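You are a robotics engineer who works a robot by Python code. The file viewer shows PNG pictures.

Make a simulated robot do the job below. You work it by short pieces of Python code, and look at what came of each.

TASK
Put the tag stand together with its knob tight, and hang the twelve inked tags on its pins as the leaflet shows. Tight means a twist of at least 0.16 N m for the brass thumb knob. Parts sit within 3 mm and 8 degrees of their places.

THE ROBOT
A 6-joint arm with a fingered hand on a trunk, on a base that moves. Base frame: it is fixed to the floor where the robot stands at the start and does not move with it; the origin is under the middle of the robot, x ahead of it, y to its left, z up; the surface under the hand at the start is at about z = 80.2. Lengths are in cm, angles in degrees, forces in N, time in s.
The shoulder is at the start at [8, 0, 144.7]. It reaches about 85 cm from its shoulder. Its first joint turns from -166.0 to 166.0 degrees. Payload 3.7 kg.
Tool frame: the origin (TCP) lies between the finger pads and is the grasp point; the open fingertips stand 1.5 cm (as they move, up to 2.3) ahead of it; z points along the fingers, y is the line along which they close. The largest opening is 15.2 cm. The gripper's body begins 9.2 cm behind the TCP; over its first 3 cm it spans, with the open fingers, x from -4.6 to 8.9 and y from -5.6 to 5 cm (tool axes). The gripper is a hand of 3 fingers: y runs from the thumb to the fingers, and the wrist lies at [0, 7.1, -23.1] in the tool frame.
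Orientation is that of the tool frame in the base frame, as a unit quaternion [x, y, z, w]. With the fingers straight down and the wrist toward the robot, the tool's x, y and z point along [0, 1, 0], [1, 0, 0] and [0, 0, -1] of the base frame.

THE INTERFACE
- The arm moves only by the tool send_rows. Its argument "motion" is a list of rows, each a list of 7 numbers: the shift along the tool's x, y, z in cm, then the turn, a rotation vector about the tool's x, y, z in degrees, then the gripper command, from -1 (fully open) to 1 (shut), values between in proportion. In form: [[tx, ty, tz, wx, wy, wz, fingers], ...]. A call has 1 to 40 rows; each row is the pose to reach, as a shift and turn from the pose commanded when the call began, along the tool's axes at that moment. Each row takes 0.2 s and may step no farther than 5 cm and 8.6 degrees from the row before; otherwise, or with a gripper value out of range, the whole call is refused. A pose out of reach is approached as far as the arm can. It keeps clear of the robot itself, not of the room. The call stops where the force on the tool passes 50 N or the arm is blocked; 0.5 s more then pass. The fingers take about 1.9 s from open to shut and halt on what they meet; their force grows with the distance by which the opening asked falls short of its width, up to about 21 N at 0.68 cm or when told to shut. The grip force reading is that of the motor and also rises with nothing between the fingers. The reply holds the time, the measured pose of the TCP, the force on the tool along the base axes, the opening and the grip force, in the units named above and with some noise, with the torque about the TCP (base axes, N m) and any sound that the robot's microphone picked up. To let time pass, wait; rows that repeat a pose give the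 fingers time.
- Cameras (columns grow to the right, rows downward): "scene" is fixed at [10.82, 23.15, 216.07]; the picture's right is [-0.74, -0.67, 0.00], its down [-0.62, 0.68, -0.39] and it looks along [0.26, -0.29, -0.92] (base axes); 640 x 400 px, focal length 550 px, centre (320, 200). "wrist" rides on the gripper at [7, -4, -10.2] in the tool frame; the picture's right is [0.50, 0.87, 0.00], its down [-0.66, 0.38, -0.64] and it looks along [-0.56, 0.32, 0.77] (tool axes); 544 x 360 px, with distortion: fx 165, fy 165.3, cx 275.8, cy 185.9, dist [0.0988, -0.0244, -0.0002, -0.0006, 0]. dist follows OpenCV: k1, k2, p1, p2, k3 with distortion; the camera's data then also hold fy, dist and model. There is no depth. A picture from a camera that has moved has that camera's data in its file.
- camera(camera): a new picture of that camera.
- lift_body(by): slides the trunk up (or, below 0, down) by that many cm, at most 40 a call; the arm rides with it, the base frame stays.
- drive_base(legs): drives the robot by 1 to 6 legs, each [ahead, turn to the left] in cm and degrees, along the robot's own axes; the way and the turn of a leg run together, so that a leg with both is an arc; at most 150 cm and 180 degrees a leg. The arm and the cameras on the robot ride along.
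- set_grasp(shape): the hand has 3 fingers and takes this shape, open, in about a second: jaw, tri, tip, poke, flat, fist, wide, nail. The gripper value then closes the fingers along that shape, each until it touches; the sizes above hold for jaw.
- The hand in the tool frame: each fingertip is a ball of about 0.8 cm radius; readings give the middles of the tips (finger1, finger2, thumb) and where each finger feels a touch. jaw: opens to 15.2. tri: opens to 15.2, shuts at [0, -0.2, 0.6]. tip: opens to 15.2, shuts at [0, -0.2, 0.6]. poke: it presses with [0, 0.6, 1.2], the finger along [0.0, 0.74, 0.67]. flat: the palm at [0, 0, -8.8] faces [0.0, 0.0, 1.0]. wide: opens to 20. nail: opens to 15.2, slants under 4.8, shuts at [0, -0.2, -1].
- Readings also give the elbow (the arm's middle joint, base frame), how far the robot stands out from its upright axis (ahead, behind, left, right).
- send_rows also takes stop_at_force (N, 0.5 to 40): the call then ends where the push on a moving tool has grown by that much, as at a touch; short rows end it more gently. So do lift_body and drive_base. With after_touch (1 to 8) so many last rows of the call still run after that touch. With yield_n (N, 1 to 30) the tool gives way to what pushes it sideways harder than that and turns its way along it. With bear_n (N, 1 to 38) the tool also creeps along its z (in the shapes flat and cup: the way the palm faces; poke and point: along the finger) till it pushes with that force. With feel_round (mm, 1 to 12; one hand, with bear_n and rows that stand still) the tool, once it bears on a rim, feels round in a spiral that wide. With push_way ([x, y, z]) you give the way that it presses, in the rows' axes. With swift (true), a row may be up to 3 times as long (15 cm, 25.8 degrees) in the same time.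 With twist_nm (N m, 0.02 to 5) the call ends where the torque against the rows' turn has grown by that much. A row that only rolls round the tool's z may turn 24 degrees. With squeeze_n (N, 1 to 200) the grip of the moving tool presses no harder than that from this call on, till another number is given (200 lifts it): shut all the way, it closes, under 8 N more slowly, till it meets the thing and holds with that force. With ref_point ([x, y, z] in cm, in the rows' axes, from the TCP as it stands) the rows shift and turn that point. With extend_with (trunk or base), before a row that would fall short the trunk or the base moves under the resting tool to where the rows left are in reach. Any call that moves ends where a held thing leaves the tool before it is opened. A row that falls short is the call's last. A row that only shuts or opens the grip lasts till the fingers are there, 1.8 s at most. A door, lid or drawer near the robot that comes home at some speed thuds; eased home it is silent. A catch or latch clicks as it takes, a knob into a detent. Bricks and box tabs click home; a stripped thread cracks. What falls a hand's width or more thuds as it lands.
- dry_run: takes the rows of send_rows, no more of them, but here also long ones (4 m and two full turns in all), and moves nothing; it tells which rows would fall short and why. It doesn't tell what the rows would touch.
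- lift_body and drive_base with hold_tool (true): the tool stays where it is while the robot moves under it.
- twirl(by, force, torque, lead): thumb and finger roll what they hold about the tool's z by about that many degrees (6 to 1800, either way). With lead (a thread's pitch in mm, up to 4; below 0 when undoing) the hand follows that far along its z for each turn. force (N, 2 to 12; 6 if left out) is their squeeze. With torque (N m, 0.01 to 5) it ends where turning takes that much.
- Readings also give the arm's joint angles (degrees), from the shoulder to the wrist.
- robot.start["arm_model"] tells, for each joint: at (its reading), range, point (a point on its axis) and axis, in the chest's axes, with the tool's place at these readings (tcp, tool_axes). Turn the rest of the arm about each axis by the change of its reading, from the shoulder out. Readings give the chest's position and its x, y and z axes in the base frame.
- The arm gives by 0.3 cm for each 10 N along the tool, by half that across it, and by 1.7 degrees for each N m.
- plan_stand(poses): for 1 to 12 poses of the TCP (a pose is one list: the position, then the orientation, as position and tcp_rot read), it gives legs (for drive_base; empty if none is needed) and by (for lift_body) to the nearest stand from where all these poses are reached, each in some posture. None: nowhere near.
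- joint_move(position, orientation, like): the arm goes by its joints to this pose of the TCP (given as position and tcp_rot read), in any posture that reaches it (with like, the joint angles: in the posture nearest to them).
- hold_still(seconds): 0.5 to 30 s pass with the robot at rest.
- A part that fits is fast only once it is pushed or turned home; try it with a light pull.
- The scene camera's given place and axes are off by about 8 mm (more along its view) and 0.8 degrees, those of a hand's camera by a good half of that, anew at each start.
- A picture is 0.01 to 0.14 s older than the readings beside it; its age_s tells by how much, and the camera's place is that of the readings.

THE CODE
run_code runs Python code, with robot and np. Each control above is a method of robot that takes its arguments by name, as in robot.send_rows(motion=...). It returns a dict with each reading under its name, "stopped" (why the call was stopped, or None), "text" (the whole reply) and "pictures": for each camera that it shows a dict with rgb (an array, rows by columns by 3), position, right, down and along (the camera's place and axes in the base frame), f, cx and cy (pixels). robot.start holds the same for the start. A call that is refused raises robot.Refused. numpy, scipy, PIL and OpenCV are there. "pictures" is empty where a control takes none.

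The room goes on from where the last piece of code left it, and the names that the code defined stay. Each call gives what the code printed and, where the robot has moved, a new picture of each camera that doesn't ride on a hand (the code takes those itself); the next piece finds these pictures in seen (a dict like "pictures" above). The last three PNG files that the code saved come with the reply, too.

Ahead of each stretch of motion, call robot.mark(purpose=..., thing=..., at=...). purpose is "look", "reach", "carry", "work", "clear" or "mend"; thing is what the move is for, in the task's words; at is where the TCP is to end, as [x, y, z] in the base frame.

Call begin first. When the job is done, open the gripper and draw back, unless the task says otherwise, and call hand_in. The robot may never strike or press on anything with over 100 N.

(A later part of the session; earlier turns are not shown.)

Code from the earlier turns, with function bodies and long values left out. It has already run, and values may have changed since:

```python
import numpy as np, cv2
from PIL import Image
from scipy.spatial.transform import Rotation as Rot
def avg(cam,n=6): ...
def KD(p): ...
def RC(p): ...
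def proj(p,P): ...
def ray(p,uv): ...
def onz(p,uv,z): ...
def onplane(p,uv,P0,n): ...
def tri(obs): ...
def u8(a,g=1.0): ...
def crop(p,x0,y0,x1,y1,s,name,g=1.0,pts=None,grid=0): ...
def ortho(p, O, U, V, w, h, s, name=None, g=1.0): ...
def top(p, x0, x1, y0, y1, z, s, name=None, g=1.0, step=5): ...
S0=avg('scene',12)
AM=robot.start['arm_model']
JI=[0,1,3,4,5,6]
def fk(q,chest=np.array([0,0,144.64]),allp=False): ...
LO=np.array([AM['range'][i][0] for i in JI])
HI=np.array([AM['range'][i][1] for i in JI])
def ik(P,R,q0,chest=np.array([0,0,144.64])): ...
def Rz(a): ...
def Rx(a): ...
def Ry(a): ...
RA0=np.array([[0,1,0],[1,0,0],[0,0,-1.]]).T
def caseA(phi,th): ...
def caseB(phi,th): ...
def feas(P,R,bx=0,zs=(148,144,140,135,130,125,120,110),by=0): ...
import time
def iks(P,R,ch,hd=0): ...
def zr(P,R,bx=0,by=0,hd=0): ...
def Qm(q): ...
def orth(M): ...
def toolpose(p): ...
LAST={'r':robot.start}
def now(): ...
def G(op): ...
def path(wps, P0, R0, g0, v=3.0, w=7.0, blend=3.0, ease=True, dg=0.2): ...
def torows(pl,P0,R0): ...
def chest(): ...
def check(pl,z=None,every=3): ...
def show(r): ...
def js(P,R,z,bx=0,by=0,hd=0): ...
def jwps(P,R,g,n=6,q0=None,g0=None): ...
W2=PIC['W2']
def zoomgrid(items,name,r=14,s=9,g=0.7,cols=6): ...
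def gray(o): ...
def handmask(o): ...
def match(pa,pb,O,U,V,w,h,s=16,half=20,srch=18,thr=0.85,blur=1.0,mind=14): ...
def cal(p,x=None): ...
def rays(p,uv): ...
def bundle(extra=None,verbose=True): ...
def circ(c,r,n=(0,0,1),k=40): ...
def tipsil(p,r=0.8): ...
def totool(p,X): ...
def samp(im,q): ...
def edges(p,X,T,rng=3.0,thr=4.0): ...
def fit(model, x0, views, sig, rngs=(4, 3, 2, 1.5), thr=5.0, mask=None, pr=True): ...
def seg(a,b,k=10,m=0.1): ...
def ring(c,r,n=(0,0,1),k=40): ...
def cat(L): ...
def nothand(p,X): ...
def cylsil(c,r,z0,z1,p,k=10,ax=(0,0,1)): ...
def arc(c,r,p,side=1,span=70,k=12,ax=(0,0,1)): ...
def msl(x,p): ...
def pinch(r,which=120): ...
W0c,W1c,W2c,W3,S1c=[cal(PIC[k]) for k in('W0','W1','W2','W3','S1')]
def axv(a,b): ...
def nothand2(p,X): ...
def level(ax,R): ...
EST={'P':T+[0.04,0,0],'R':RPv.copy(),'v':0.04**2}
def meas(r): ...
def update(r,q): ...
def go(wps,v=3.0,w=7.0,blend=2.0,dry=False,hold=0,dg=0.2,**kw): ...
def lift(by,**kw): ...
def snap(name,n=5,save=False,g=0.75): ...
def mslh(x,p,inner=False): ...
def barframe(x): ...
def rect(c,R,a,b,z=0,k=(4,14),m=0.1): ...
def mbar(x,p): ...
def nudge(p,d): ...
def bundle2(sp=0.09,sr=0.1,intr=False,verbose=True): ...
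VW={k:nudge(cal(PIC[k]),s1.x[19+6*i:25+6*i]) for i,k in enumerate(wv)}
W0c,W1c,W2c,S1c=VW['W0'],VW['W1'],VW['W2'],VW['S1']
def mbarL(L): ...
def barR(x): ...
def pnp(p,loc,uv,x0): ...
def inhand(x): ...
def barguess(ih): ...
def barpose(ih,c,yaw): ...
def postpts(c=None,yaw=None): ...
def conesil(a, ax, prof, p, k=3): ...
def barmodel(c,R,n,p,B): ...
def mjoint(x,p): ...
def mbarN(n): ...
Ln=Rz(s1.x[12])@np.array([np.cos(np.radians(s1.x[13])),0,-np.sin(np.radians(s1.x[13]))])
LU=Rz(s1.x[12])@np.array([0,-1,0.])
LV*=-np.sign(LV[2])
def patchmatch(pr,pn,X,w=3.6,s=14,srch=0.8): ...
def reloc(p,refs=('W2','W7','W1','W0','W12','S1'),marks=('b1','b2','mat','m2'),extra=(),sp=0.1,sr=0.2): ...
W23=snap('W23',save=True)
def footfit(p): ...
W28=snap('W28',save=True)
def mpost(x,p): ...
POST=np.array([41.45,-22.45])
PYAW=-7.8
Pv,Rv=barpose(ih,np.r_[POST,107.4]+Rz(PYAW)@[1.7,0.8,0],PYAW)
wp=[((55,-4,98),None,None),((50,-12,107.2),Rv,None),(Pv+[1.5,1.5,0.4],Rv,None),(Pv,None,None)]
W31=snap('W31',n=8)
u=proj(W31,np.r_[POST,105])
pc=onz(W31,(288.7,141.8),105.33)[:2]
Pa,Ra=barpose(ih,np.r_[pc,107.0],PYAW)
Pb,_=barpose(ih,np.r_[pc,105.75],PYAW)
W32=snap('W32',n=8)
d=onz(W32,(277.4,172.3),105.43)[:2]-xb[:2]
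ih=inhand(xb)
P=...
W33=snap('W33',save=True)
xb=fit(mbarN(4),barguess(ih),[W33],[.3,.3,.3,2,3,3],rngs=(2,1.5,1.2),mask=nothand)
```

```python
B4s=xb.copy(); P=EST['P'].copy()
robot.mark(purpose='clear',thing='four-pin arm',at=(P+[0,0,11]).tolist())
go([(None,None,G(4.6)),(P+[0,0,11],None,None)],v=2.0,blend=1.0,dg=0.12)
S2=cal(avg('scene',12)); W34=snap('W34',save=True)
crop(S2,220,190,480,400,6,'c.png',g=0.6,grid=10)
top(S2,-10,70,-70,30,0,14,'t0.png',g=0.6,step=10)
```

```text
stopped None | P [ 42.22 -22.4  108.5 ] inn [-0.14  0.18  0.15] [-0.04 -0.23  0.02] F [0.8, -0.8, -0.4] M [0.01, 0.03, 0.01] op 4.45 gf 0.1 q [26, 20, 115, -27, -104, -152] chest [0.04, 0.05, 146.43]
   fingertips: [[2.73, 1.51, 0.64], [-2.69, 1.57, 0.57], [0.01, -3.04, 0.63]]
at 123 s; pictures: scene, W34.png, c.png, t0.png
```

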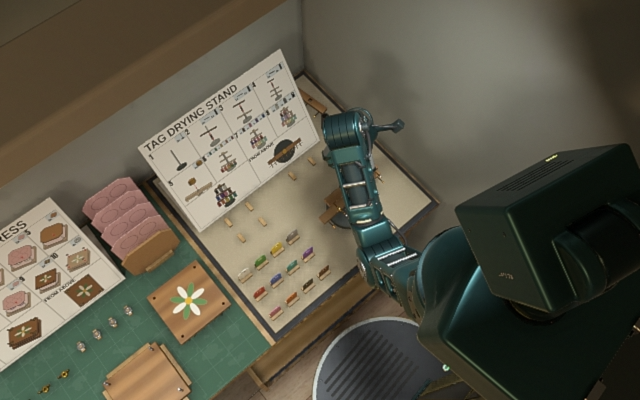

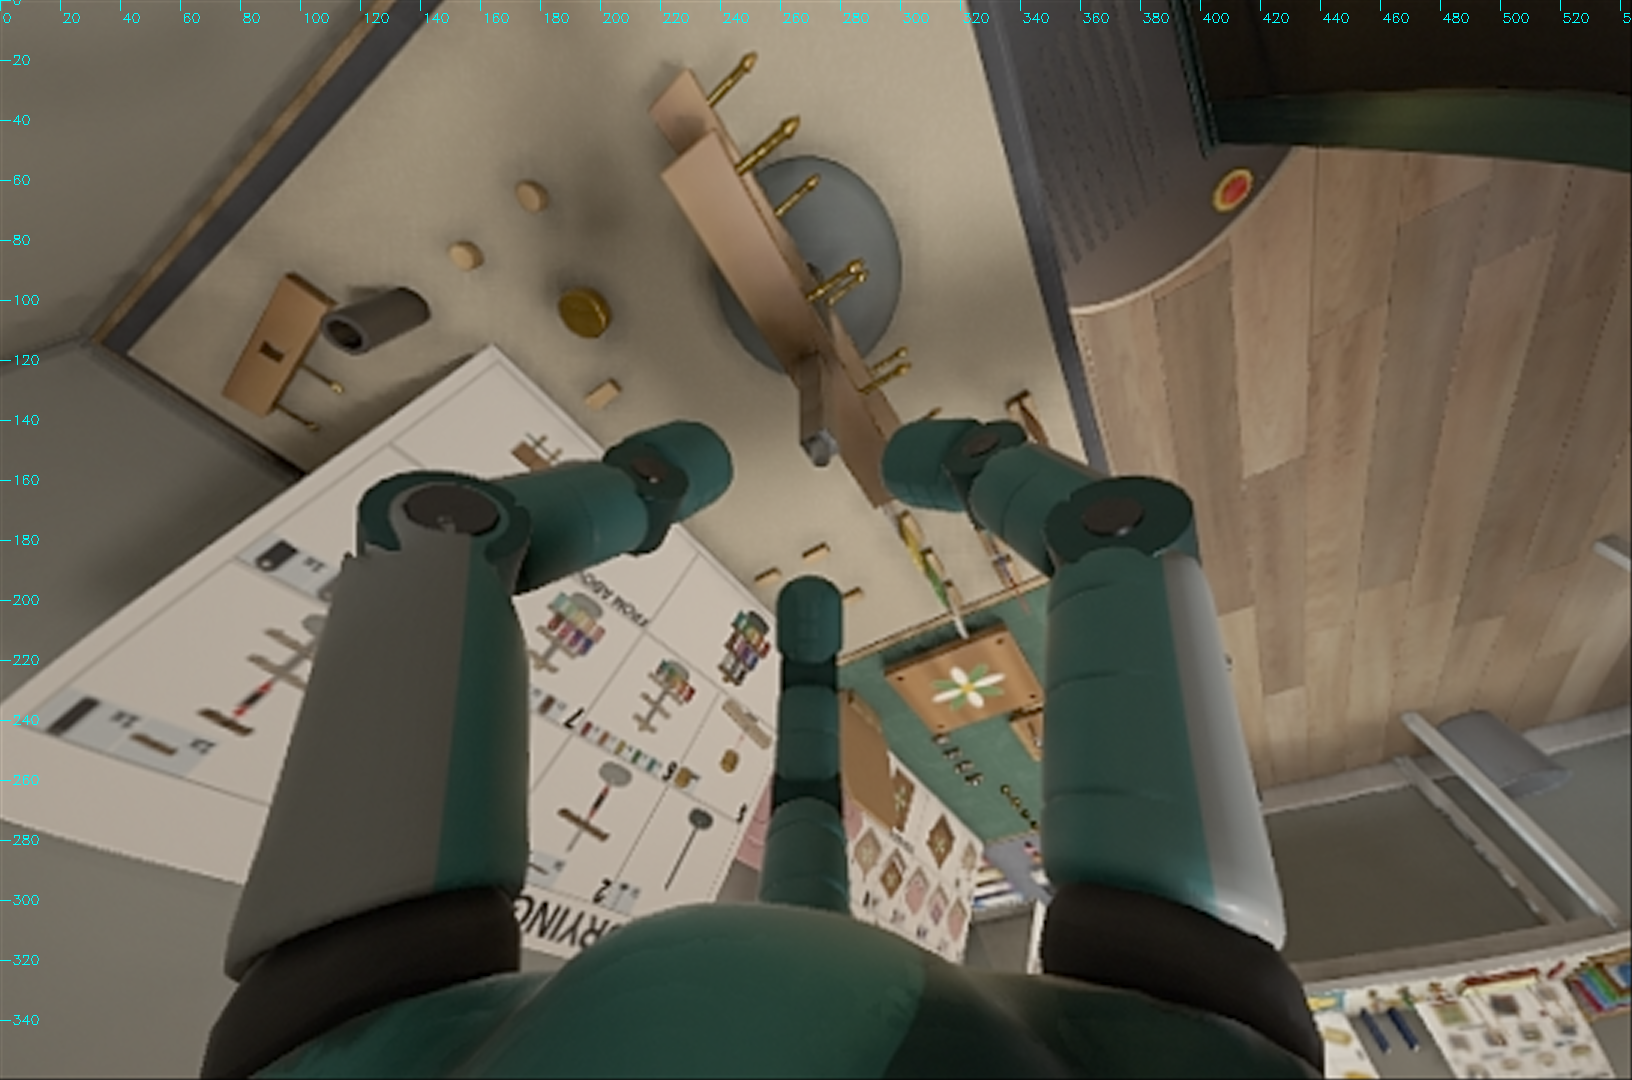

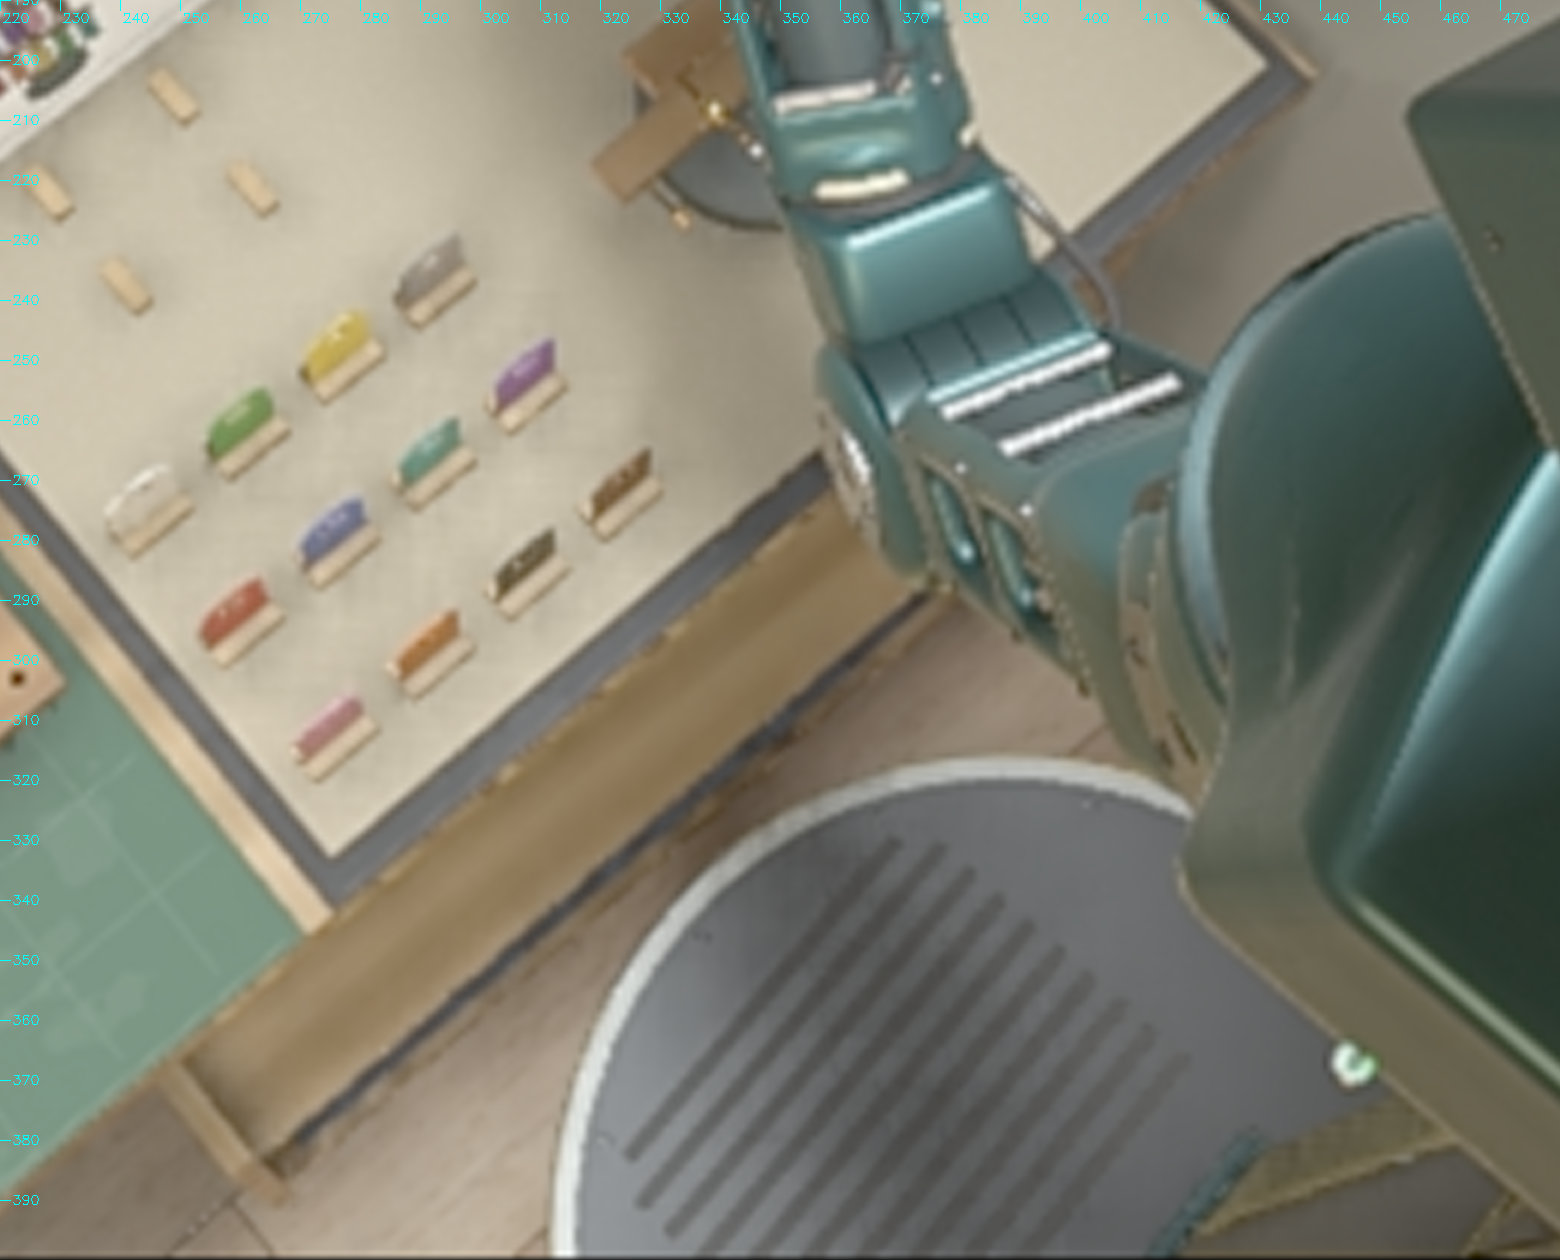

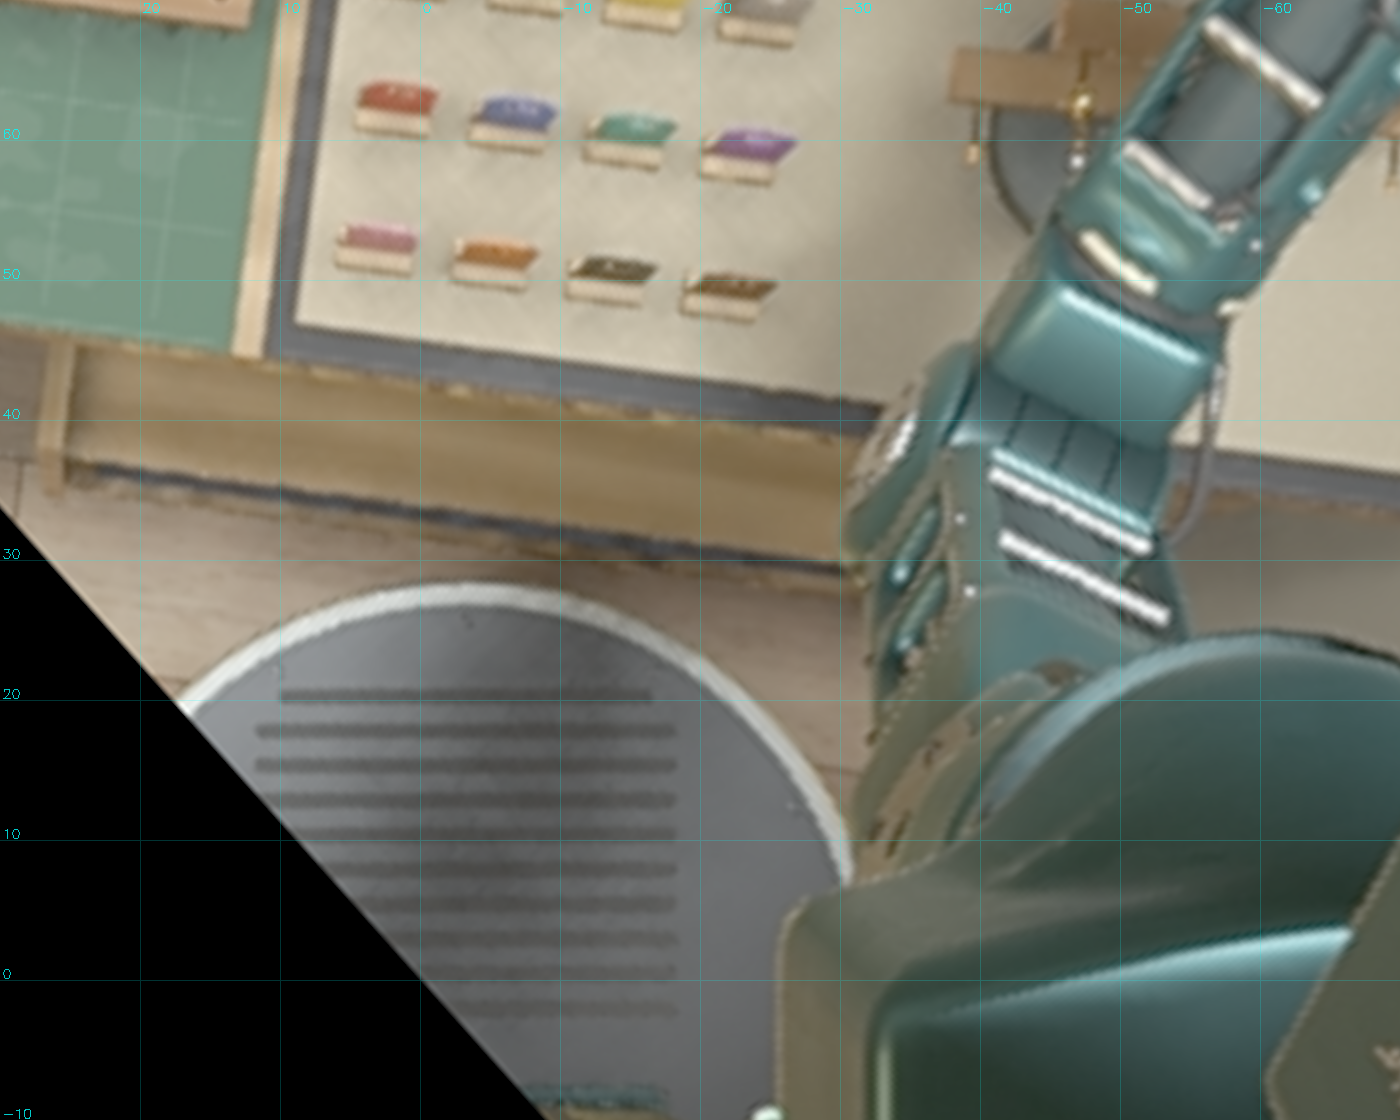

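```python
print('leaflet corner',tri([(W34,(163.8,114.5)),(W23,(240.5,207.3)),(W28,(125.5,161))]))
print('wall base',[np.round(onz(W23,uv,81.0),1) for uv in[(86,88),(270,121),(521,146)]])
TY=-7.7; Rt=Rz(TY)
def sdbox(X,c,R,h):
    q=np.abs((X-np.array(c))@R)-np.array(h); return np.linalg.norm(np.maximum(q,0),axis=-1)+np.minimum(q.max(-1),0)
def sdcyl(X,c,r,z0,z1):
    q=np.stack([np.linalg.norm(X[...,:2]-np.array(c[:2]),axis=-1)-r,np.abs(X[...,2]-(z0+z1)/2)-(z1-z0)/2],-1); return np.linalg.norm(np.maximum(q,0),axis=-1)+np.minimum(q.max(-1),0)
LC=np.array([60.35,-33.45,81.1]); RL=np.stack([-LU,-LV,Ln],1)
OB={'wall':lambda X:(X-np.array([53,-45.6,0]))@Rt[:,1],
 'table':lambda X:sdbox(X,[57,-13,40],Rt,[28.5,120,41.1]),
 'leaflet':lambda X:sdbox(X,LC-LU*20.8-LV*14.2+Ln*.15,RL,[20.8,14.2,.15]),
 'prop':lambda X:sdbox(X,LC+Rt@[9,20.8,.3],Rt,[9,21.3,.3]),
 'post':lambda X:sdcyl(X,POST,1.1,81,105.5),'foot':lambda X:sdcyl(X,POST,6,81,83.1),
 'bar5':lambda X:sdbox(X,np.r_[POST,89.8]+Rz(-4.5)@[-1.25,0,0],Rz(-4.5),[2.35,10,.5]),
 'bar4':lambda X:sdbox(X,np.r_[POST,97]+Rt@[-1.25,0,0],Rt,[2.35,7.8,.5]),
 'knob':lambda X:sdcyl(X,[54.13,-30.06],1.35,81,82.9),
 'pegs':lambda X:np.minimum(np.minimum(sdcyl(X,[51.3,-35.4],.7,81,83),sdcyl(X,[57.1,-36.2],.7,81,83)),sdcyl(X,[62.85,-37.0],.7,81,83)),
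 'tags':lambda X:sdbox(X,[41.7,1.9,84.2],Rt,[7.2,9.5,3.1]),
 'sleeve3':lambda X:sdcyl(X,[62.85,-37.0],1.07,81,87.25)}
FD=[np.array([.866,.5,0]),np.array([-.866,.5,0]),np.array([0,-1.,0])]
def handsph(r):
    S=[];rs=r if hasattr(r,'__len__') else [r]*3
    for i,(u,r) in enumerate(zip(FD,rs)):
        J=[(r,.6,.82),(r+1.7-.04*r,-1.15,1.0),(3.95+.6*r,-4.35,1.2),(3.7,-8.8,1.3)]
        for a,b,n in[(J[0],J[1],3),(J[1],J[2],4),(J[2],J[3],4)]:
            for t in np.arange(n)/n:
                q=np.array(a)+(np.array(b)-np.array(a))*t; S.append([*(u*q[0]+[0,0,q[1]]),q[2],i])
    for z in(-10.6,-13):
        for a in np.radians(np.arange(0,360,45)): S.append([3*np.cos(a),3*np.sin(a),z,1.8,3])
    S+=[[7.4,-4.25,-10.7,1.55,4],[5.5,-3.2,-11.5,1.2,4],[0,1,-15.5,3.8,5],[0,2.6,-17.7,3.8,5],[0,4.8,-20.4,3.9,5],[0,7.1,-23.1,4,5]]
    return np.array(S)
PN=['f1','f2','thumb','palm','cam','wrist','fore','elbow','upper']
def spheres(P,R,r,q=None,ch=None,hd=0):
    H=handsph(r); X=H[:,:3]@R.T+P; rad=H[:,3]; lab=H[:,4]
    if q is not None:
        pts=fk(q,np.array([0,0,ch[2]]),True)[2]@Rz(hd).T+[ch[0],ch[1],0]
        t=np.linspace(0,1,6)[:,None]
        A=np.vstack([pts[5]+(pts[4]-pts[5])*t,(pts[4]+pts[3])/2,pts[3],pts[3]+(pts[1]-pts[3])*t[1:]])
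        X=np.vstack([X,A]); rad=np.r_[rad,[3.5]*6,4.5,4.8,[5]*5]; lab=np.r_[lab,[6]*6,7,7,[8]*5]
    return X,rad,lab
def clear(P,R,r,q=None,ch=None,hd=0,skip=(),tipok=('table',)):
    X,rad,lab=spheres(np.array(P,float),R,r,q,ch,hd); best=(99,'')
    for k,f in OB.items():
        if k in skip: continue
        d=f(X)-rad
        if k in tipok: d=d+np.where(lab<3,1.5,0)
        i=d.argmin()
        if d[i]<best[0]: best=(round(float(d[i]),1),k+'/'+PN[int(lab[i])])
    return best
def bestarm(P,R,r,base=(0,0,0),skip=(),zs=range(147,100,-3),mj=4):
    o=[]
    for z in zs:
        for q in iks(P,R,[base[0],base[1],z],base[2]):
            if q[3]<18 or np.any(q[JI]<LO+mj) or np.any(q[JI]>HI-mj): continue
            o.append((clear(P,R,r,q,[base[0],base[1],z],base[2],skip),z,np.round(q[JI]).astype(int).tolist()))
    return sorted(o,key=lambda a:(-a[0][0],-a[1]))
S3=np.array([62.85,-37.0])
t0=time.time()
for base in[(0,0,0),(3,-4,-30)]:
    res=[]
    for th in(0,8,46):
      for gam in((0,120,-120) if th else (0,)):
        for phi in range(-180,180,10 if th!=8 else 20):
            R=caseA(phi,th)@Rz(gam); P=np.r_[S3,86.0]-R@(pinch(2.05,gam) if th>20 else np.array([0,0,.6]))
            if clear(P,R,2.6,skip=('sleeve3','pegs'))[0]<0.2: continue
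            o=bestarm(P,R,2.6,base,('sleeve3','pegs'))
            if o: res.append((o[0][0],th,gam,phi,o[0][1],o[0][2]))
    print(base,time.time()-t0)
    for a in sorted(res,key=lambda a:-a[0][0])[:14]: print('  ',a)
```

```text
leaflet corner (array([ 60.80324742, -32.61769094,  81.64765338]), [array([0.7, 0. ]), array([-0.1, -0.4]), array([-0.7, -0.1])])
wall base [array([ 80.2, -47.7,  81. ]), array([ 57.1, -44.1,  81. ]), array([ 25.7, -40.3,  81. ])]
(0, 0, 0) 0.49787449836730957
   ((0.5, 'leaflet/f2'), 0, 0, 170, 120, [37, 72, 18, 21, -56, 147])
   ((0.3, 'leaflet/f1'), 46, 0, 10, 123, [43, 60, 33, 5, -89, -53])
   ((-0.5, 'post/fore'), 8, 120, -60, 126, [37, 59, 32, 25, -54, 133])
   ((-0.9, 'post/elbow'), 0, 0, -180, 114, [38, 77, 21, 25, -66, 139])
(3, -4, -30) 1.2363739013671875
   ((0.9, 'leaflet/f2'), 0, 0, -180, 135, [2, 51, 33, 26, -51, 137])
   ((0.7, 'leaflet/palm'), 8, 0, -180, 129, [1, 59, 30, 18, -62, 145])
   ((0.7, 'leaflet/f2'), 8, 0, 80, 123, [-5, 69, 21, -31, -82, -103])
   ((0.6, 'leaflet/thumb'), 0, 0, -170, 135, [3, 56, 22, 34, -52, 121])
   ((0.6, 'leaflet/f2'), 0, 0, 70, 120, [-8, 71, 21, -40, -90, -93])
   ((0.6, 'leaflet/thumb'), 8, 120, -60, 141, [1, 49, 21, 31, -32, 126])
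   ((0.5, 'leaflet/f2'), 0, 0, 170, 135, [1, 48, 38, 18, -49, 152])
   ((0.3, 'post/elbow'), 8, 0, 60, 114, [-5, 78, 19, -32, -99, -90])
   ((0.3, 'leaflet/f1'), 46, 0, 10, 138, [8, 44, 34, 5, -74, -49])
   ((-0.2, 'post/elbow'), 8, -120, -60, 123, [-10, 63, 31, -45, -94, -81])
at 123 s; pictures: none, as the robot has not moved
```

```python
LC=np.array([60.5,-32.7,81.1]); OB['wall']=lambda X:(X-np.array([57,-45.2,0]))@Rt[:,1]
def pose(P,R): return [*map(float,P),*map(float,Rot.from_matrix(R).as_quat())]
B3=fit(mbarN(3),[71.7,-40.5,82.08,-87.8,0,0],[VW['W2'],VW['W3'],W23,W34],[.3,.3,.1,2,.1,.1],rngs=(3,2,1.2),mask=nothand)
tests={'s3':[pose([62.85,-37,86.6],caseA(175,0))],
 'b3 RB':[pose([69.5,-41.3,82.1],caseA(-87.8,0)@Rz(-120))],
 'b3 far':[pose([69.5,-41.3,82.1],caseA(180,0))],
 'b3 tilt':[pose([70,-40.5,82.1],caseB(2,35))],
 'far':[pose([66,-37,86.6],caseA(180,0))]}
for k,v in tests.items():
    try:
        r=robot.plan_stand(poses=v); print(k,{a:b for a,b in r.items() if a not in('pictures',)})
    except Exception as e: print(k,e)
```

```text
fit [ 71.607 -40.474  82.155 -88.318  -0.013  -0.028] n [135, 103, 112, 139] med 0.24 inl 0.76
s3 {'stopped': None, 'text': 'legs: None\nby: None', 'legs': None, 'by': None}
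b3 RB {'stopped': None, 'text': 'legs: None\nby: None', 'legs': None, 'by': None}
b3 far {'stopped': None, 'text': 'legs: None\nby: None', 'legs': None, 'by': None}
b3 tilt {'stopped': None, 'text': 'legs: [[0.0, -90.0], [7.5, 0.0], [0.0, 30.0]]\nby: -50.0', 'legs': [[0.0, -90.0], [7.5, 0.0], [0.0, 30.0]], 'by': -50.0}
far {'stopped': None, 'text': 'legs: None\nby: None', 'legs': None, 'by': None}
at 123 s; pictures: scene
```

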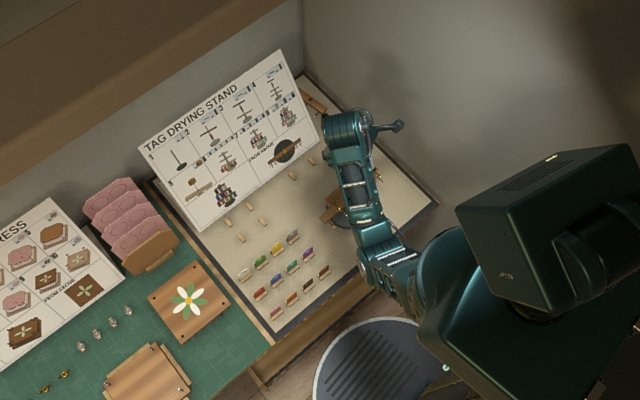

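```python
def pinchB(r,gam):  # same tool point as pinch()
    return pinch(r,gam)
c3=B3[:3]; R3=Rz(B3[3]); ax3=R3[:,1]; print(ax3)
bases=[(0,0,0),(0,0,-30),(2,-7,-30),(3,-6,-20)]
for base in bases:
    res=[]
    for th in(20,30,40,50):
      for gam in(0,120,-120):
        for s in(-4.0,-2.2,-1.2,1.2):
            R=caseA(181.7,-th)@Rz(gam); P=c3+ax3*s+[0,0,-.45]-R@pinch(2.05,gam)
            if clear(P,R,2.6,skip=('sleeve3',))[0]<0.0: continue
            o=bestarm(P,R,2.6,base,('sleeve3',))
            if o: res.append((o[0][0],th,gam,s,o[0][1],o[0][2]))
    print('bar3',base)
    for a in sorted(res,key=lambda a:-a[0][0])[:10]: print('  ',a)
    res=[]
    for th in(0,8):
      for gam in((0,120,-120) if th else (0,)):
        for phi in range(-180,180,10 if th!=8 else 20):
            R=caseA(phi,th)@Rz(gam); P=np.r_[S3,86.2]-R@np.array([0,0,.6])
            if clear(P,R,2.4,skip=('sleeve3','pegs'))[0]<0.1: continue
            o=bestarm(P,R,2.4,base,('sleeve3','pegs'))
            if o: res.append((o[0][0],th,gam,phi,o[0][1],o[0][2]))
    print('sleeve',base)
    for a in sorted(res,key=lambda a:-a[0][0])[:6]: print('  ',a)
```

```text
[0.99956896 0.02935815 0.        ]
bar3 (0, 0, 0)
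   ((-3.5, 'post/elbow'), 50, 120, 1.2, 105, [35, 77, 20, -15, -57, -78])
sleeve (0, 0, 0)
   ((0.5, 'leaflet/f2'), 8, 120, -80, 129, [33, 60, 25, 6, -41, 161])
   ((0.1, 'leaflet/thumb'), 8, 120, -40, 123, [39, 68, 20, 38, -63, 108])
   ((0.1, 'leaflet/f2'), 8, -120, -40, 114, [28, 77, 20, -41, -78, -103])
   ((-0.4, 'post/fore'), 8, 120, -60, 126, [37, 59, 33, 25, -54, 133])
   ((-0.8, 'post/elbow'), 0, 0, -180, 114, [38, 77, 21, 25, -67, 139])
bar3 (0, 0, -30)
   ((-2.7, 'bar4/fore'), 50, 120, 1.2, 111, [1, 67, 30, -18, -58, -73])
sleeve (0, 0, -30)
   ((1.4, 'leaflet/thumb'), 0, 0, -170, 120, [5, 71, 21, 30, -65, 129])
   ((1.4, 'leaflet/thumb'), 8, 120, -60, 132, [3, 58, 23, 26, -42, 131])
   ((0.6, 'wall/cam'), 0, 0, -180, 123, [4, 66, 25, 25, -59, 139])
   ((0.5, 'leaflet/f2'), 8, 120, -80, 132, [-1, 57, 26, 2, -38, 167])
   ((0.1, 'leaflet/thumb'), 8, 120, -40, 126, [5, 59, 33, 35, -64, 114])
   ((0.1, 'leaflet/f2'), 8, -120, -40, 120, [-6, 71, 19, -42, -76, -96])
bar3 (2, -7, -30)
   ((-1.2, 'post/elbow'), 50, 120, 1.2, 126, [-4, 50, 34, -25, -48, -61])
   ((-1.5, 'post/elbow'), 40, 120, 1.2, 123, [-6, 62, 21, -28, -55, -63])
   ((-3.8, 'post/elbow'), 30, 120, 1.2, 105, [-7, 80, 21, -28, -81, -76])
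sleeve (2, -7, -30)
   ((1.4, 'leaflet/thumb'), 0, 0, -170, 135, [0, 51, 33, 30, -55, 129])
   ((1.4, 'leaflet/thumb'), 8, 120, -60, 141, [-3, 44, 32, 24, -35, 136])
   ((1.2, 'post/elbow'), 8, 0, 80, 123, [-8, 66, 28, -31, -87, -102])
   ((1.1, 'post/elbow'), 8, 0, 60, 117, [-8, 75, 21, -32, -99, -86])
   ((0.8, 'wall/cam'), 8, 0, -180, 132, [-3, 59, 24, 17, -55, 146])
   ((0.6, 'wall/cam'), 0, 0, -180, 138, [-1, 52, 23, 28, -42, 136])
bar3 (3, -6, -20)
   ((-1.9, 'post/elbow'), 50, 120, 1.2, 123, [9, 47, 47, -20, -56, -70])
   ((-2.9, 'post/elbow'), 40, 120, 1.2, 108, [7, 61, 55, -22, -85, -81])
   ((-4.9, 'post/elbow'), 30, 120, 1.2, 102, [5, 79, 30, -27, -87, -82])
sleeve (3, -6, -20)
   ((1.4, 'leaflet/thumb'), 0, 0, -170, 135, [13, 50, 35, 31, -58, 126])
   ((1.4, 'leaflet/thumb'), 8, 120, -60, 141, [10, 43, 34, 26, -38, 132])
   ((1.3, 'leaflet/f2'), 8, 0, 80, 126, [5, 64, 25, -31, -82, -102])
   ((1.2, 'post/elbow'), 8, 0, 60, 120, [5, 70, 25, -32, -97, -88])
   ((1.1, 'post/elbow'), 0, 0, 70, 123, [2, 66, 27, -40, -91, -93])
   ((0.8, 'wall/cam'), 8, 0, -180, 132, [10, 57, 29, 18, -59, 144])
at 123 s; pictures: none, as the robot has not moved
```

```python
o=[crop(W23,0,10,130,130,5,None,g=0.55,grid=10),crop(VW['W2'],0,20,130,140,5,None,g=0.55,grid=10)]
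o2=[crop(W34,0,70,130,190,5,None,g=0.55,grid=10),crop(S2,270,0,335,60+0,10,None,g=0.55,grid=10)]
Image.fromarray(np.vstack([np.hstack(o),np.hstack(o2)])).save('c.png')
X=np.vstack([seg(LC,LC-LV*28.4,30,0)[0],seg(LC,LC+Rt@[18,0,0],20,0)[0]])
Image.fromarray(np.vstack([crop(W23,0,140,280,260,5,None,g=0.6,grid=10,pts=X),crop(W34,0,90,280,240,5,None,g=0.6,grid=10,pts=X)])).save('c2.png')
```

```text
at 123 s; pictures: c.png, c2.png
```

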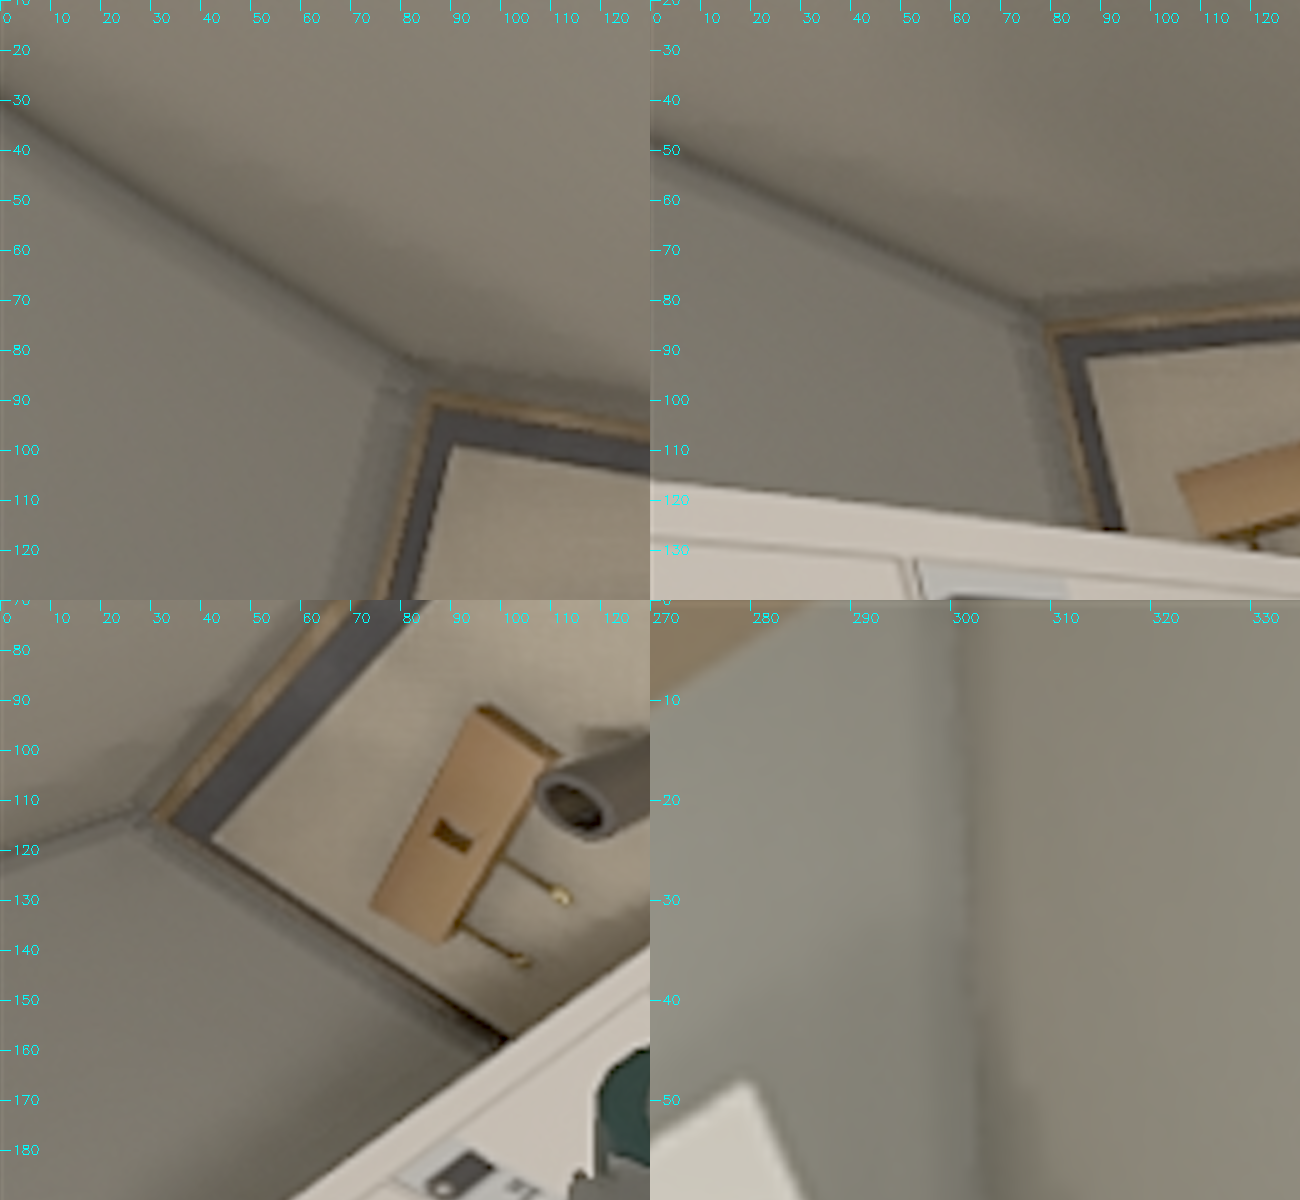

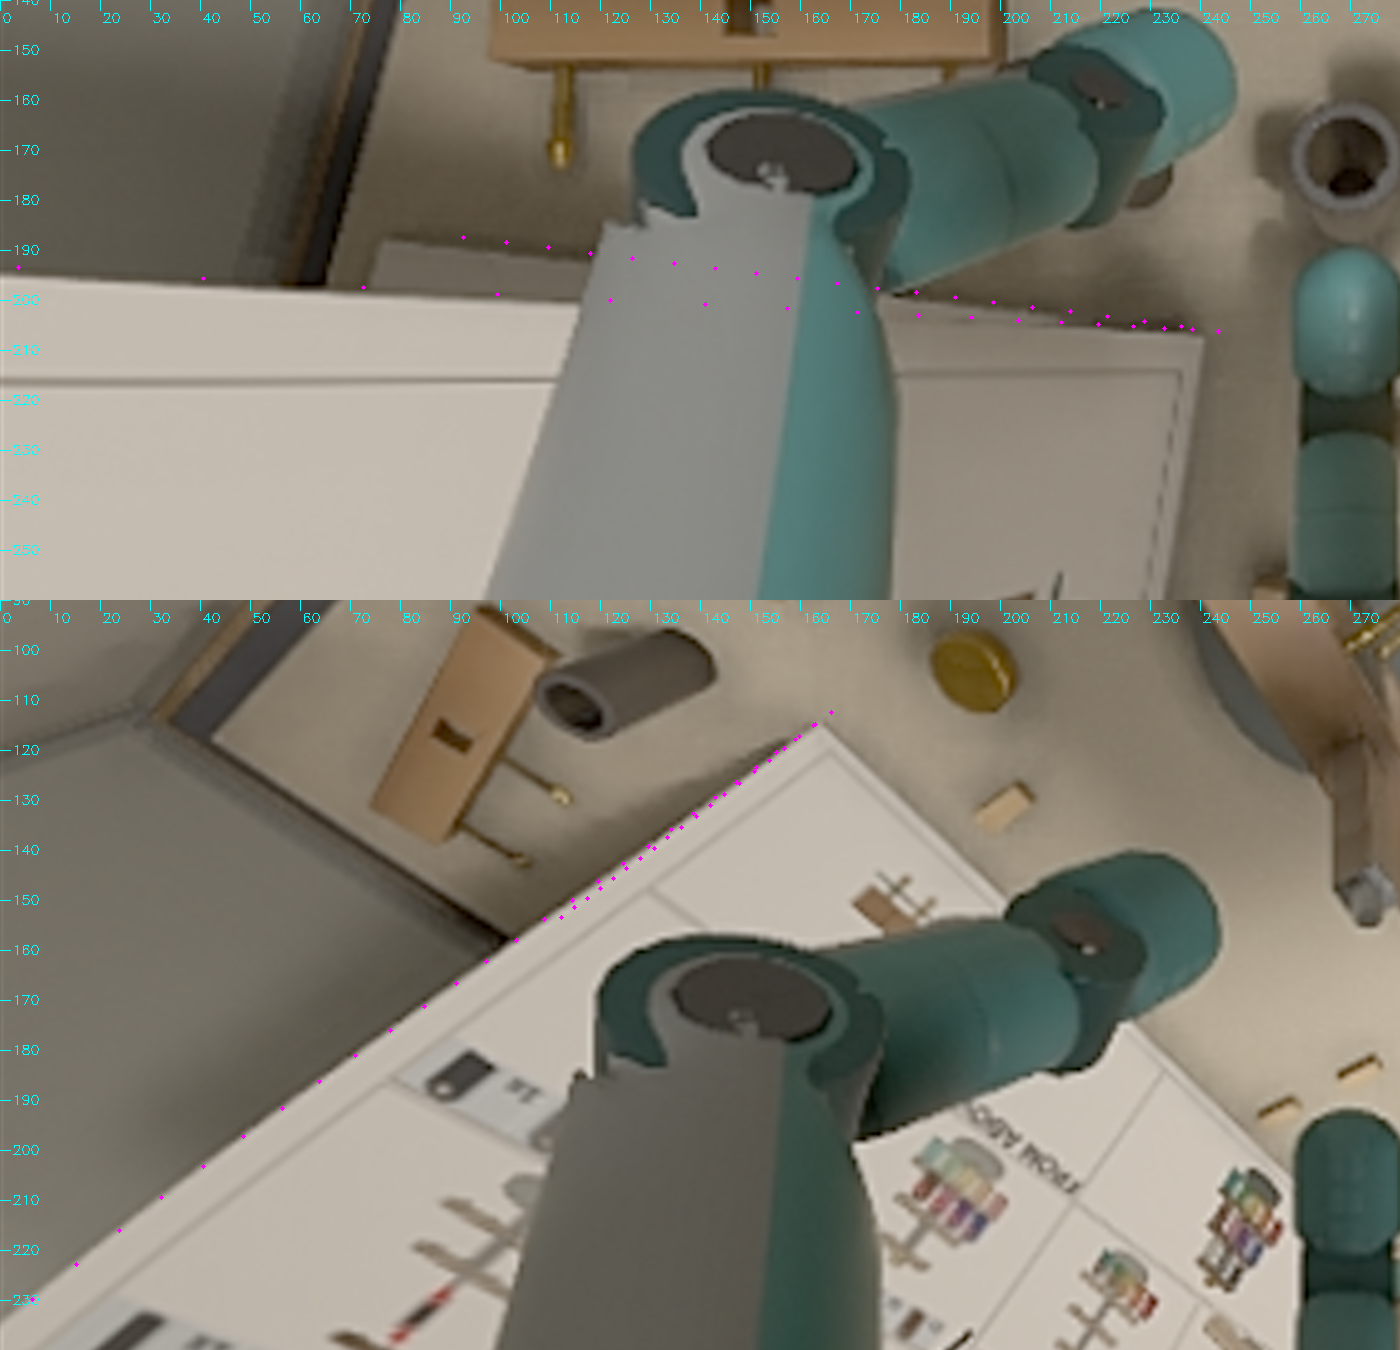

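```python
A=[];b=[]
for p,uvs in[(W23,[(10,37.3),(60,69)]),(VW['W2'],[(10,52.5),(60,75)]),(W34,[(3,120.5),(20,113.7)]),(S2,[(301.4,8),(302.8,50)])]:
    for uv in uvs:
        d=ray(p,uv)[:2]; d/=np.linalg.norm(d); n=np.array([-d[1],d[0]]); w=0.3 if p is S2 else 1; A.append(n*w); b.append(n@p['position'][:2]*w); print(np.round(np.degrees(np.arctan2(d[1],d[0])),2),end=' ')
cc=np.linalg.lstsq(np.array(A),np.array(b),rcond=None)[0]; print(cc,np.round(np.array(A)@cc-b,2))
print('table corner',tri([(W23,(85.3,88.5)),(VW['W2'],(79,84.5)),(W34,(30,112.5))]))
print('near corner',tri([(W23,(521,146)),(VW['W2'],(394.5,47.3)),(VW['W7'],(317.5,109.8))]))
print('skirting',[np.round(onz(W28,uv,0),1) for uv in[(356,147),(440,127.5)]],[np.round(onz(W3,uv,0),1) for uv in[(452,203),(520,209)]])
```

```text
-32.12 -32.15 -39.23 -39.23 -24.49 -24.62 -45.6 -45.53 [ 81.53286362 -48.78784842] [ 0.01  0.03 -0.01 -0.   -0.07  0.04  0.01 -0.03]
table corner (array([ 81.27639493, -48.32353166,  80.04853462]), [array([ 0.5, -0.8]), array([0.1, 0.4]), array([0.2, 0.3])])
near corner (array([ 24.25240724, -40.64842049,  79.95076251]), [array([-0.7,  0.4]), array([ 0.6, -0.5]), array([-0.2,  0. ])])
skirting [array([-21.5, -33.8,   0. ]), array([-75., -27.,   0.])] [array([-56.9, -28.9,   0. ]), array([-95. , -24.5,   0. ])]
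at 123 s; pictures: none, as the robot has not moved
```

```python
OB['wall']=lambda X:(X-np.array([81.53,-48.79,0]))@Rt[:,1]
OB['post']=lambda X:np.minimum(sdcyl(X,POST,1.1,81,103.6),sdcyl(X,POST,.7,81,105.5))
OB['prop']=lambda X:sdbox(X,LC+Rt@[9.8,20.8,.2],Rt,[9.8,20.8,.2])
cand=[]
for th in(22,30,38,46):
  for gam in(0,120,-120):
    for s in(-1.2,1.2):
      for dl in(-20,-10,0,10):
        R=caseA(181.7+dl,-th)@Rz(gam); P=c3+ax3*s+[0,0,-.25]-R@pinch(2.05,gam)
        c=clear(P,R,2.5,skip=('sleeve3',))
        if c[0]>-0.3: cand.append((th,gam,s,dl,R,P,c))
print([(a[:4],a[6]) for a in cand])
for base in [(2,-7,-30),(1.5,-10,-35),(2,-9,-20),(1.5,-10,-50)]:
    res=[]
    for th,gam,s,dl,R,P,c in cand:
        o=bestarm(P,R,2.5,base,('sleeve3','wall','leaflet'),zs=range(147,100,-2))
        if o: res.append((o[0][0],c,th,gam,s,dl,o[0][1],o[0][2]))
    print('bar3',base)
    for a in sorted(res,key=lambda a:-min(a[0][0],a[1][0]))[:8]: print('  ',a)
```

```text
[((22, 120, -1.2, -20), (1.0, 'leaflet/wrist')), ((22, 120, -1.2, -10), (0.8, 'wall/thumb')), ((22, 120, -1.2, 0), (0.3, 'wall/thumb')), ((22, 120, -1.2, 10), (-0.1, 'wall/thumb')), ((22, 120, 1.2, -10), (-0.0, 'leaflet/wrist')), ((22, 120, 1.2, 0), (0.7, 'wall/thumb')), ((22, 120, 1.2, 10), (0.3, 'wall/thumb')), ((30, 120, -1.2, -20), (0.9, 'leaflet/palm')), ((30, 120, -1.2, -10), (0.8, 'wall/thumb')), ((30, 120, -1.2, 0), (0.2, 'wall/thumb')), ((30, 120, -1.2, 10), (-0.2, 'wall/thumb')), ((30, 120, 1.2, -20), (0.3, 'leaflet/palm')), ((30, 120, 1.2, -10), (1.2, 'wall/thumb')), ((30, 120, 1.2, 0), (0.6, 'wall/thumb')), ((30, 120, 1.2, 10), (0.1, 'wall/thumb')), ((38, 120, -1.2, -20), (0.7, 'leaflet/palm')), ((38, 120, -1.2, -10), (0.8, 'wall/thumb')), ((38, 120, -1.2, 0), (0.1, 'wall/thumb')), ((38, 120, 1.2, -20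), (0.2, 'leaflet/palm')), ((38, 120, 1.2, -10), (1.2, 'wall/thumb')), ((38, 120, 1.2, 0), (0.5, 'wall/thumb')), ((38, 120, 1.2, 10), (-0.0, 'wall/palm')), ((46, 120, -1.2, -20), (-0.2, 'pegs/cam')), ((46, 120, -1.2, -10), (0.6, 'pegs/cam')), ((46, 120, -1.2, 0), (0.1, 'wall/thumb')), ((46, 120, 1.2, -20), (0.1, 'leaflet/palm')), ((46, 120, 1.2, -10), (1.2, 'wall/thumb')), ((46, 120, 1.2, 0), (0.5, 'wall/thumb'))]
bar3 (2, -7, -30)
   ((-0.1, 'post/fore'), (0.1, 'wall/thumb'), 46, 120, -1.2, 0, 129, [-3, 48, 34, -26, -49, -63])
   ((-0.3, 'post/elbow'), (0.1, 'wall/thumb'), 38, 120, -1.2, 0, 127, [-5, 56, 24, -29, -55, -64])
   ((-0.5, 'post/elbow'), (0.2, 'wall/thumb'), 30, 120, -1.2, 0, 121, [-6, 66, 19, -30, -66, -69])
   ((-0.5, 'post/elbow'), (-0.0, 'wall/palm'), 38, 120, 1.2, 10, 121, [-4, 63, 23, -22, -55, -79])
   ((-0.6, 'post/elbow'), (-0.2, 'wall/thumb'), 30, 120, -1.2, 10, 121, [-4, 64, 24, -25, -63, -82])
   ((-1.2, 'post/elbow'), (0.8, 'wall/thumb'), 30, 120, -1.2, -10, 119, [-8, 68, 18, -33, -73, -59])
   ((-1.5, 'post/elbow'), (0.5, 'wall/thumb'), 46, 120, 1.2, 0, 125, [-5, 53, 32, -26, -52, -63])
   ((-1.6, 'post/fore'), (0.6, 'pegs/cam'), 46, 120, -1.2, -10, 129, [-6, 48, 33, -33, -55, -49])
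bar3 (1.5, -10, -35)
   ((1.3, 'pegs/f1'), (0.1, 'wall/thumb'), 46, 120, -1.2, 0, 131, [-12, 47, 31, -30, -47, -56])
   ((-0.0, 'post/elbow'), (0.1, 'wall/thumb'), 38, 120, -1.2, 0, 127, [-14, 53, 33, -29, -61, -63])
   ((1.0, 'post/elbow'), (-0.0, 'wall/palm'), 38, 120, 1.2, 10, 123, [-12, 61, 24, -24, -55, -74])
   ((-0.0, 'post/fore'), (0.6, 'pegs/cam'), 46, 120, -1.2, -10, 131, [-15, 49, 27, -37, -53, -41])
   ((0.0, 'post/elbow'), (0.5, 'wall/thumb'), 46, 120, 1.2, 0, 127, [-13, 53, 29, -29, -51, -57])
   ((-0.1, 'post/elbow'), (0.1, 'wall/thumb'), 30, 120, 1.2, 10, 115, [-14, 72, 18, -26, -68, -78])
   ((0.8, 'post/elbow'), (-0.2, 'wall/thumb'), 30, 120, -1.2, 10, 123, [-13, 61, 25, -27, -64, -77])
   ((-0.2, 'post/elbow'), (0.5, 'wall/thumb'), 38, 120, 1.2, 0, 123, [-14, 61, 23, -30, -60, -61])
bar3 (2, -9, -20)
   ((0.6, 'post/elbow'), (0.1, 'wall/thumb'), 38, 120, -1.2, 0, 129, [5, 55, 23, -30, -53, -62])
   ((0.4, 'post/elbow'), (0.1, 'wall/thumb'), 46, 120, -1.2, 0, 131, [6, 47, 32, -28, -47, -60])
   ((-0.4, 'post/elbow'), (-0.0, 'wall/palm'), 38, 120, 1.2, 10, 123, [6, 59, 27, -22, -55, -78])
   ((-0.5, 'post/elbow'), (-0.2, 'wall/thumb'), 30, 120, -1.2, 10, 123, [5, 60, 28, -25, -64, -81])
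   ((-0.8, 'post/elbow'), (0.2, 'wall/thumb'), 30, 120, -1.2, 0, 123, [3, 62, 25, -30, -68, -69])
   ((-1.0, 'post/fore'), (-0.2, 'pegs/cam'), 46, 120, -1.2, -20, 131, [1, 52, 20, -41, -56, -29])
   ((-1.1, 'post/fore'), (0.6, 'pegs/cam'), 46, 120, -1.2, -10, 131, [3, 47, 31, -35, -53, -46])
   ((-1.3, 'post/elbow'), (0.5, 'wall/thumb'), 46, 120, 1.2, 0, 127, [5, 51, 31, -27, -51, -61])
bar3 (1.5, -10, -50)
   ((0.6, 'post/elbow'), (0.5, 'wall/thumb'), 38, 120, 1.2, 0, 121, [-31, 65, 18, -31, -61, -59])
   ((0.7, 'post/elbow'), (0.5, 'wall/thumb'), 46, 120, 1.2, 0, 125, [-30, 54, 30, -29, -54, -56])
   ((0.3, 'post/fore'), (0.6, 'pegs/cam'), 46, 120, -1.2, -10, 129, [-32, 50, 30, -36, -57, -41])
   ((0.1, 'post/elbow'), (0.2, 'wall/thumb'), 30, 120, -1.2, 0, 119, [-32, 65, 25, -31, -74, -66])
   ((1.3, 'table/thumb'), (0.1, 'wall/thumb'), 38, 120, -1.2, 0, 127, [-31, 58, 21, -32, -56, -57])
   ((1.3, 'pegs/f1'), (0.1, 'wall/thumb'), 46, 120, -1.2, 0, 129, [-29, 48, 34, -30, -52, -56])
   ((1.3, 'table/thumb'), (-0.0, 'wall/palm'), 38, 120, 1.2, 10, 121, [-29, 64, 22, -25, -57, -72])
   ((1.4, 'table/thumb'), (-0.2, 'wall/thumb'), 30, 120, -1.2, 10, 121, [-30, 65, 21, -28, -64, -75])
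at 123 s; pictures: none, as the robot has not moved
```

```python
def overlay(S,P,R,r,q,ch,box,s,hd=0):
    X,rad,lab=spheres(np.array(P),R,r,np.array(q,float),ch,hd)
    o=crop(S,*box,s,None,g=0.7); u=proj(S,X); dep=(X-S['position'])@S['along']
    for a,d,rr,l in zip(u,dep,rad,lab):
        if l>=4: cv2.circle(o,(int((a[0]-box[0])*s),int((a[1]-box[1])*s)),int(rr/d*S['f']*s),(255,0,255),1)
    return o
a=overlay(cal(S0),[52.44,-11.2,92.26],RA0,8.4,AM['at'],[0,0,144.64],(220,100,420,320),4)
b=overlay(S2,EST['P'],EST['R'],3,LAST['r']['joint angles'],LAST['r']['chest position'],(270,90,470,310),4)
Image.fromarray(np.hstack([a,b])).save('c.png')
overlay(S1c,*toolpose(W2),3.7,[8.8, 23.2, 0.0, 80.9, -55.2, -68.9, -152.4],[0,0,144.64],(240,100,440,330),5)
Image.fromarray(overlay(S1c,*toolpose(W2),3.7,[8.8, 23.2, 0.0, 80.9, -55.2, -68.9, -152.4],[0,0,144.64],(240,100,440,330),5)).save('c2.png')
```

```text
at 123 s; pictures: c.png, c2.png
```

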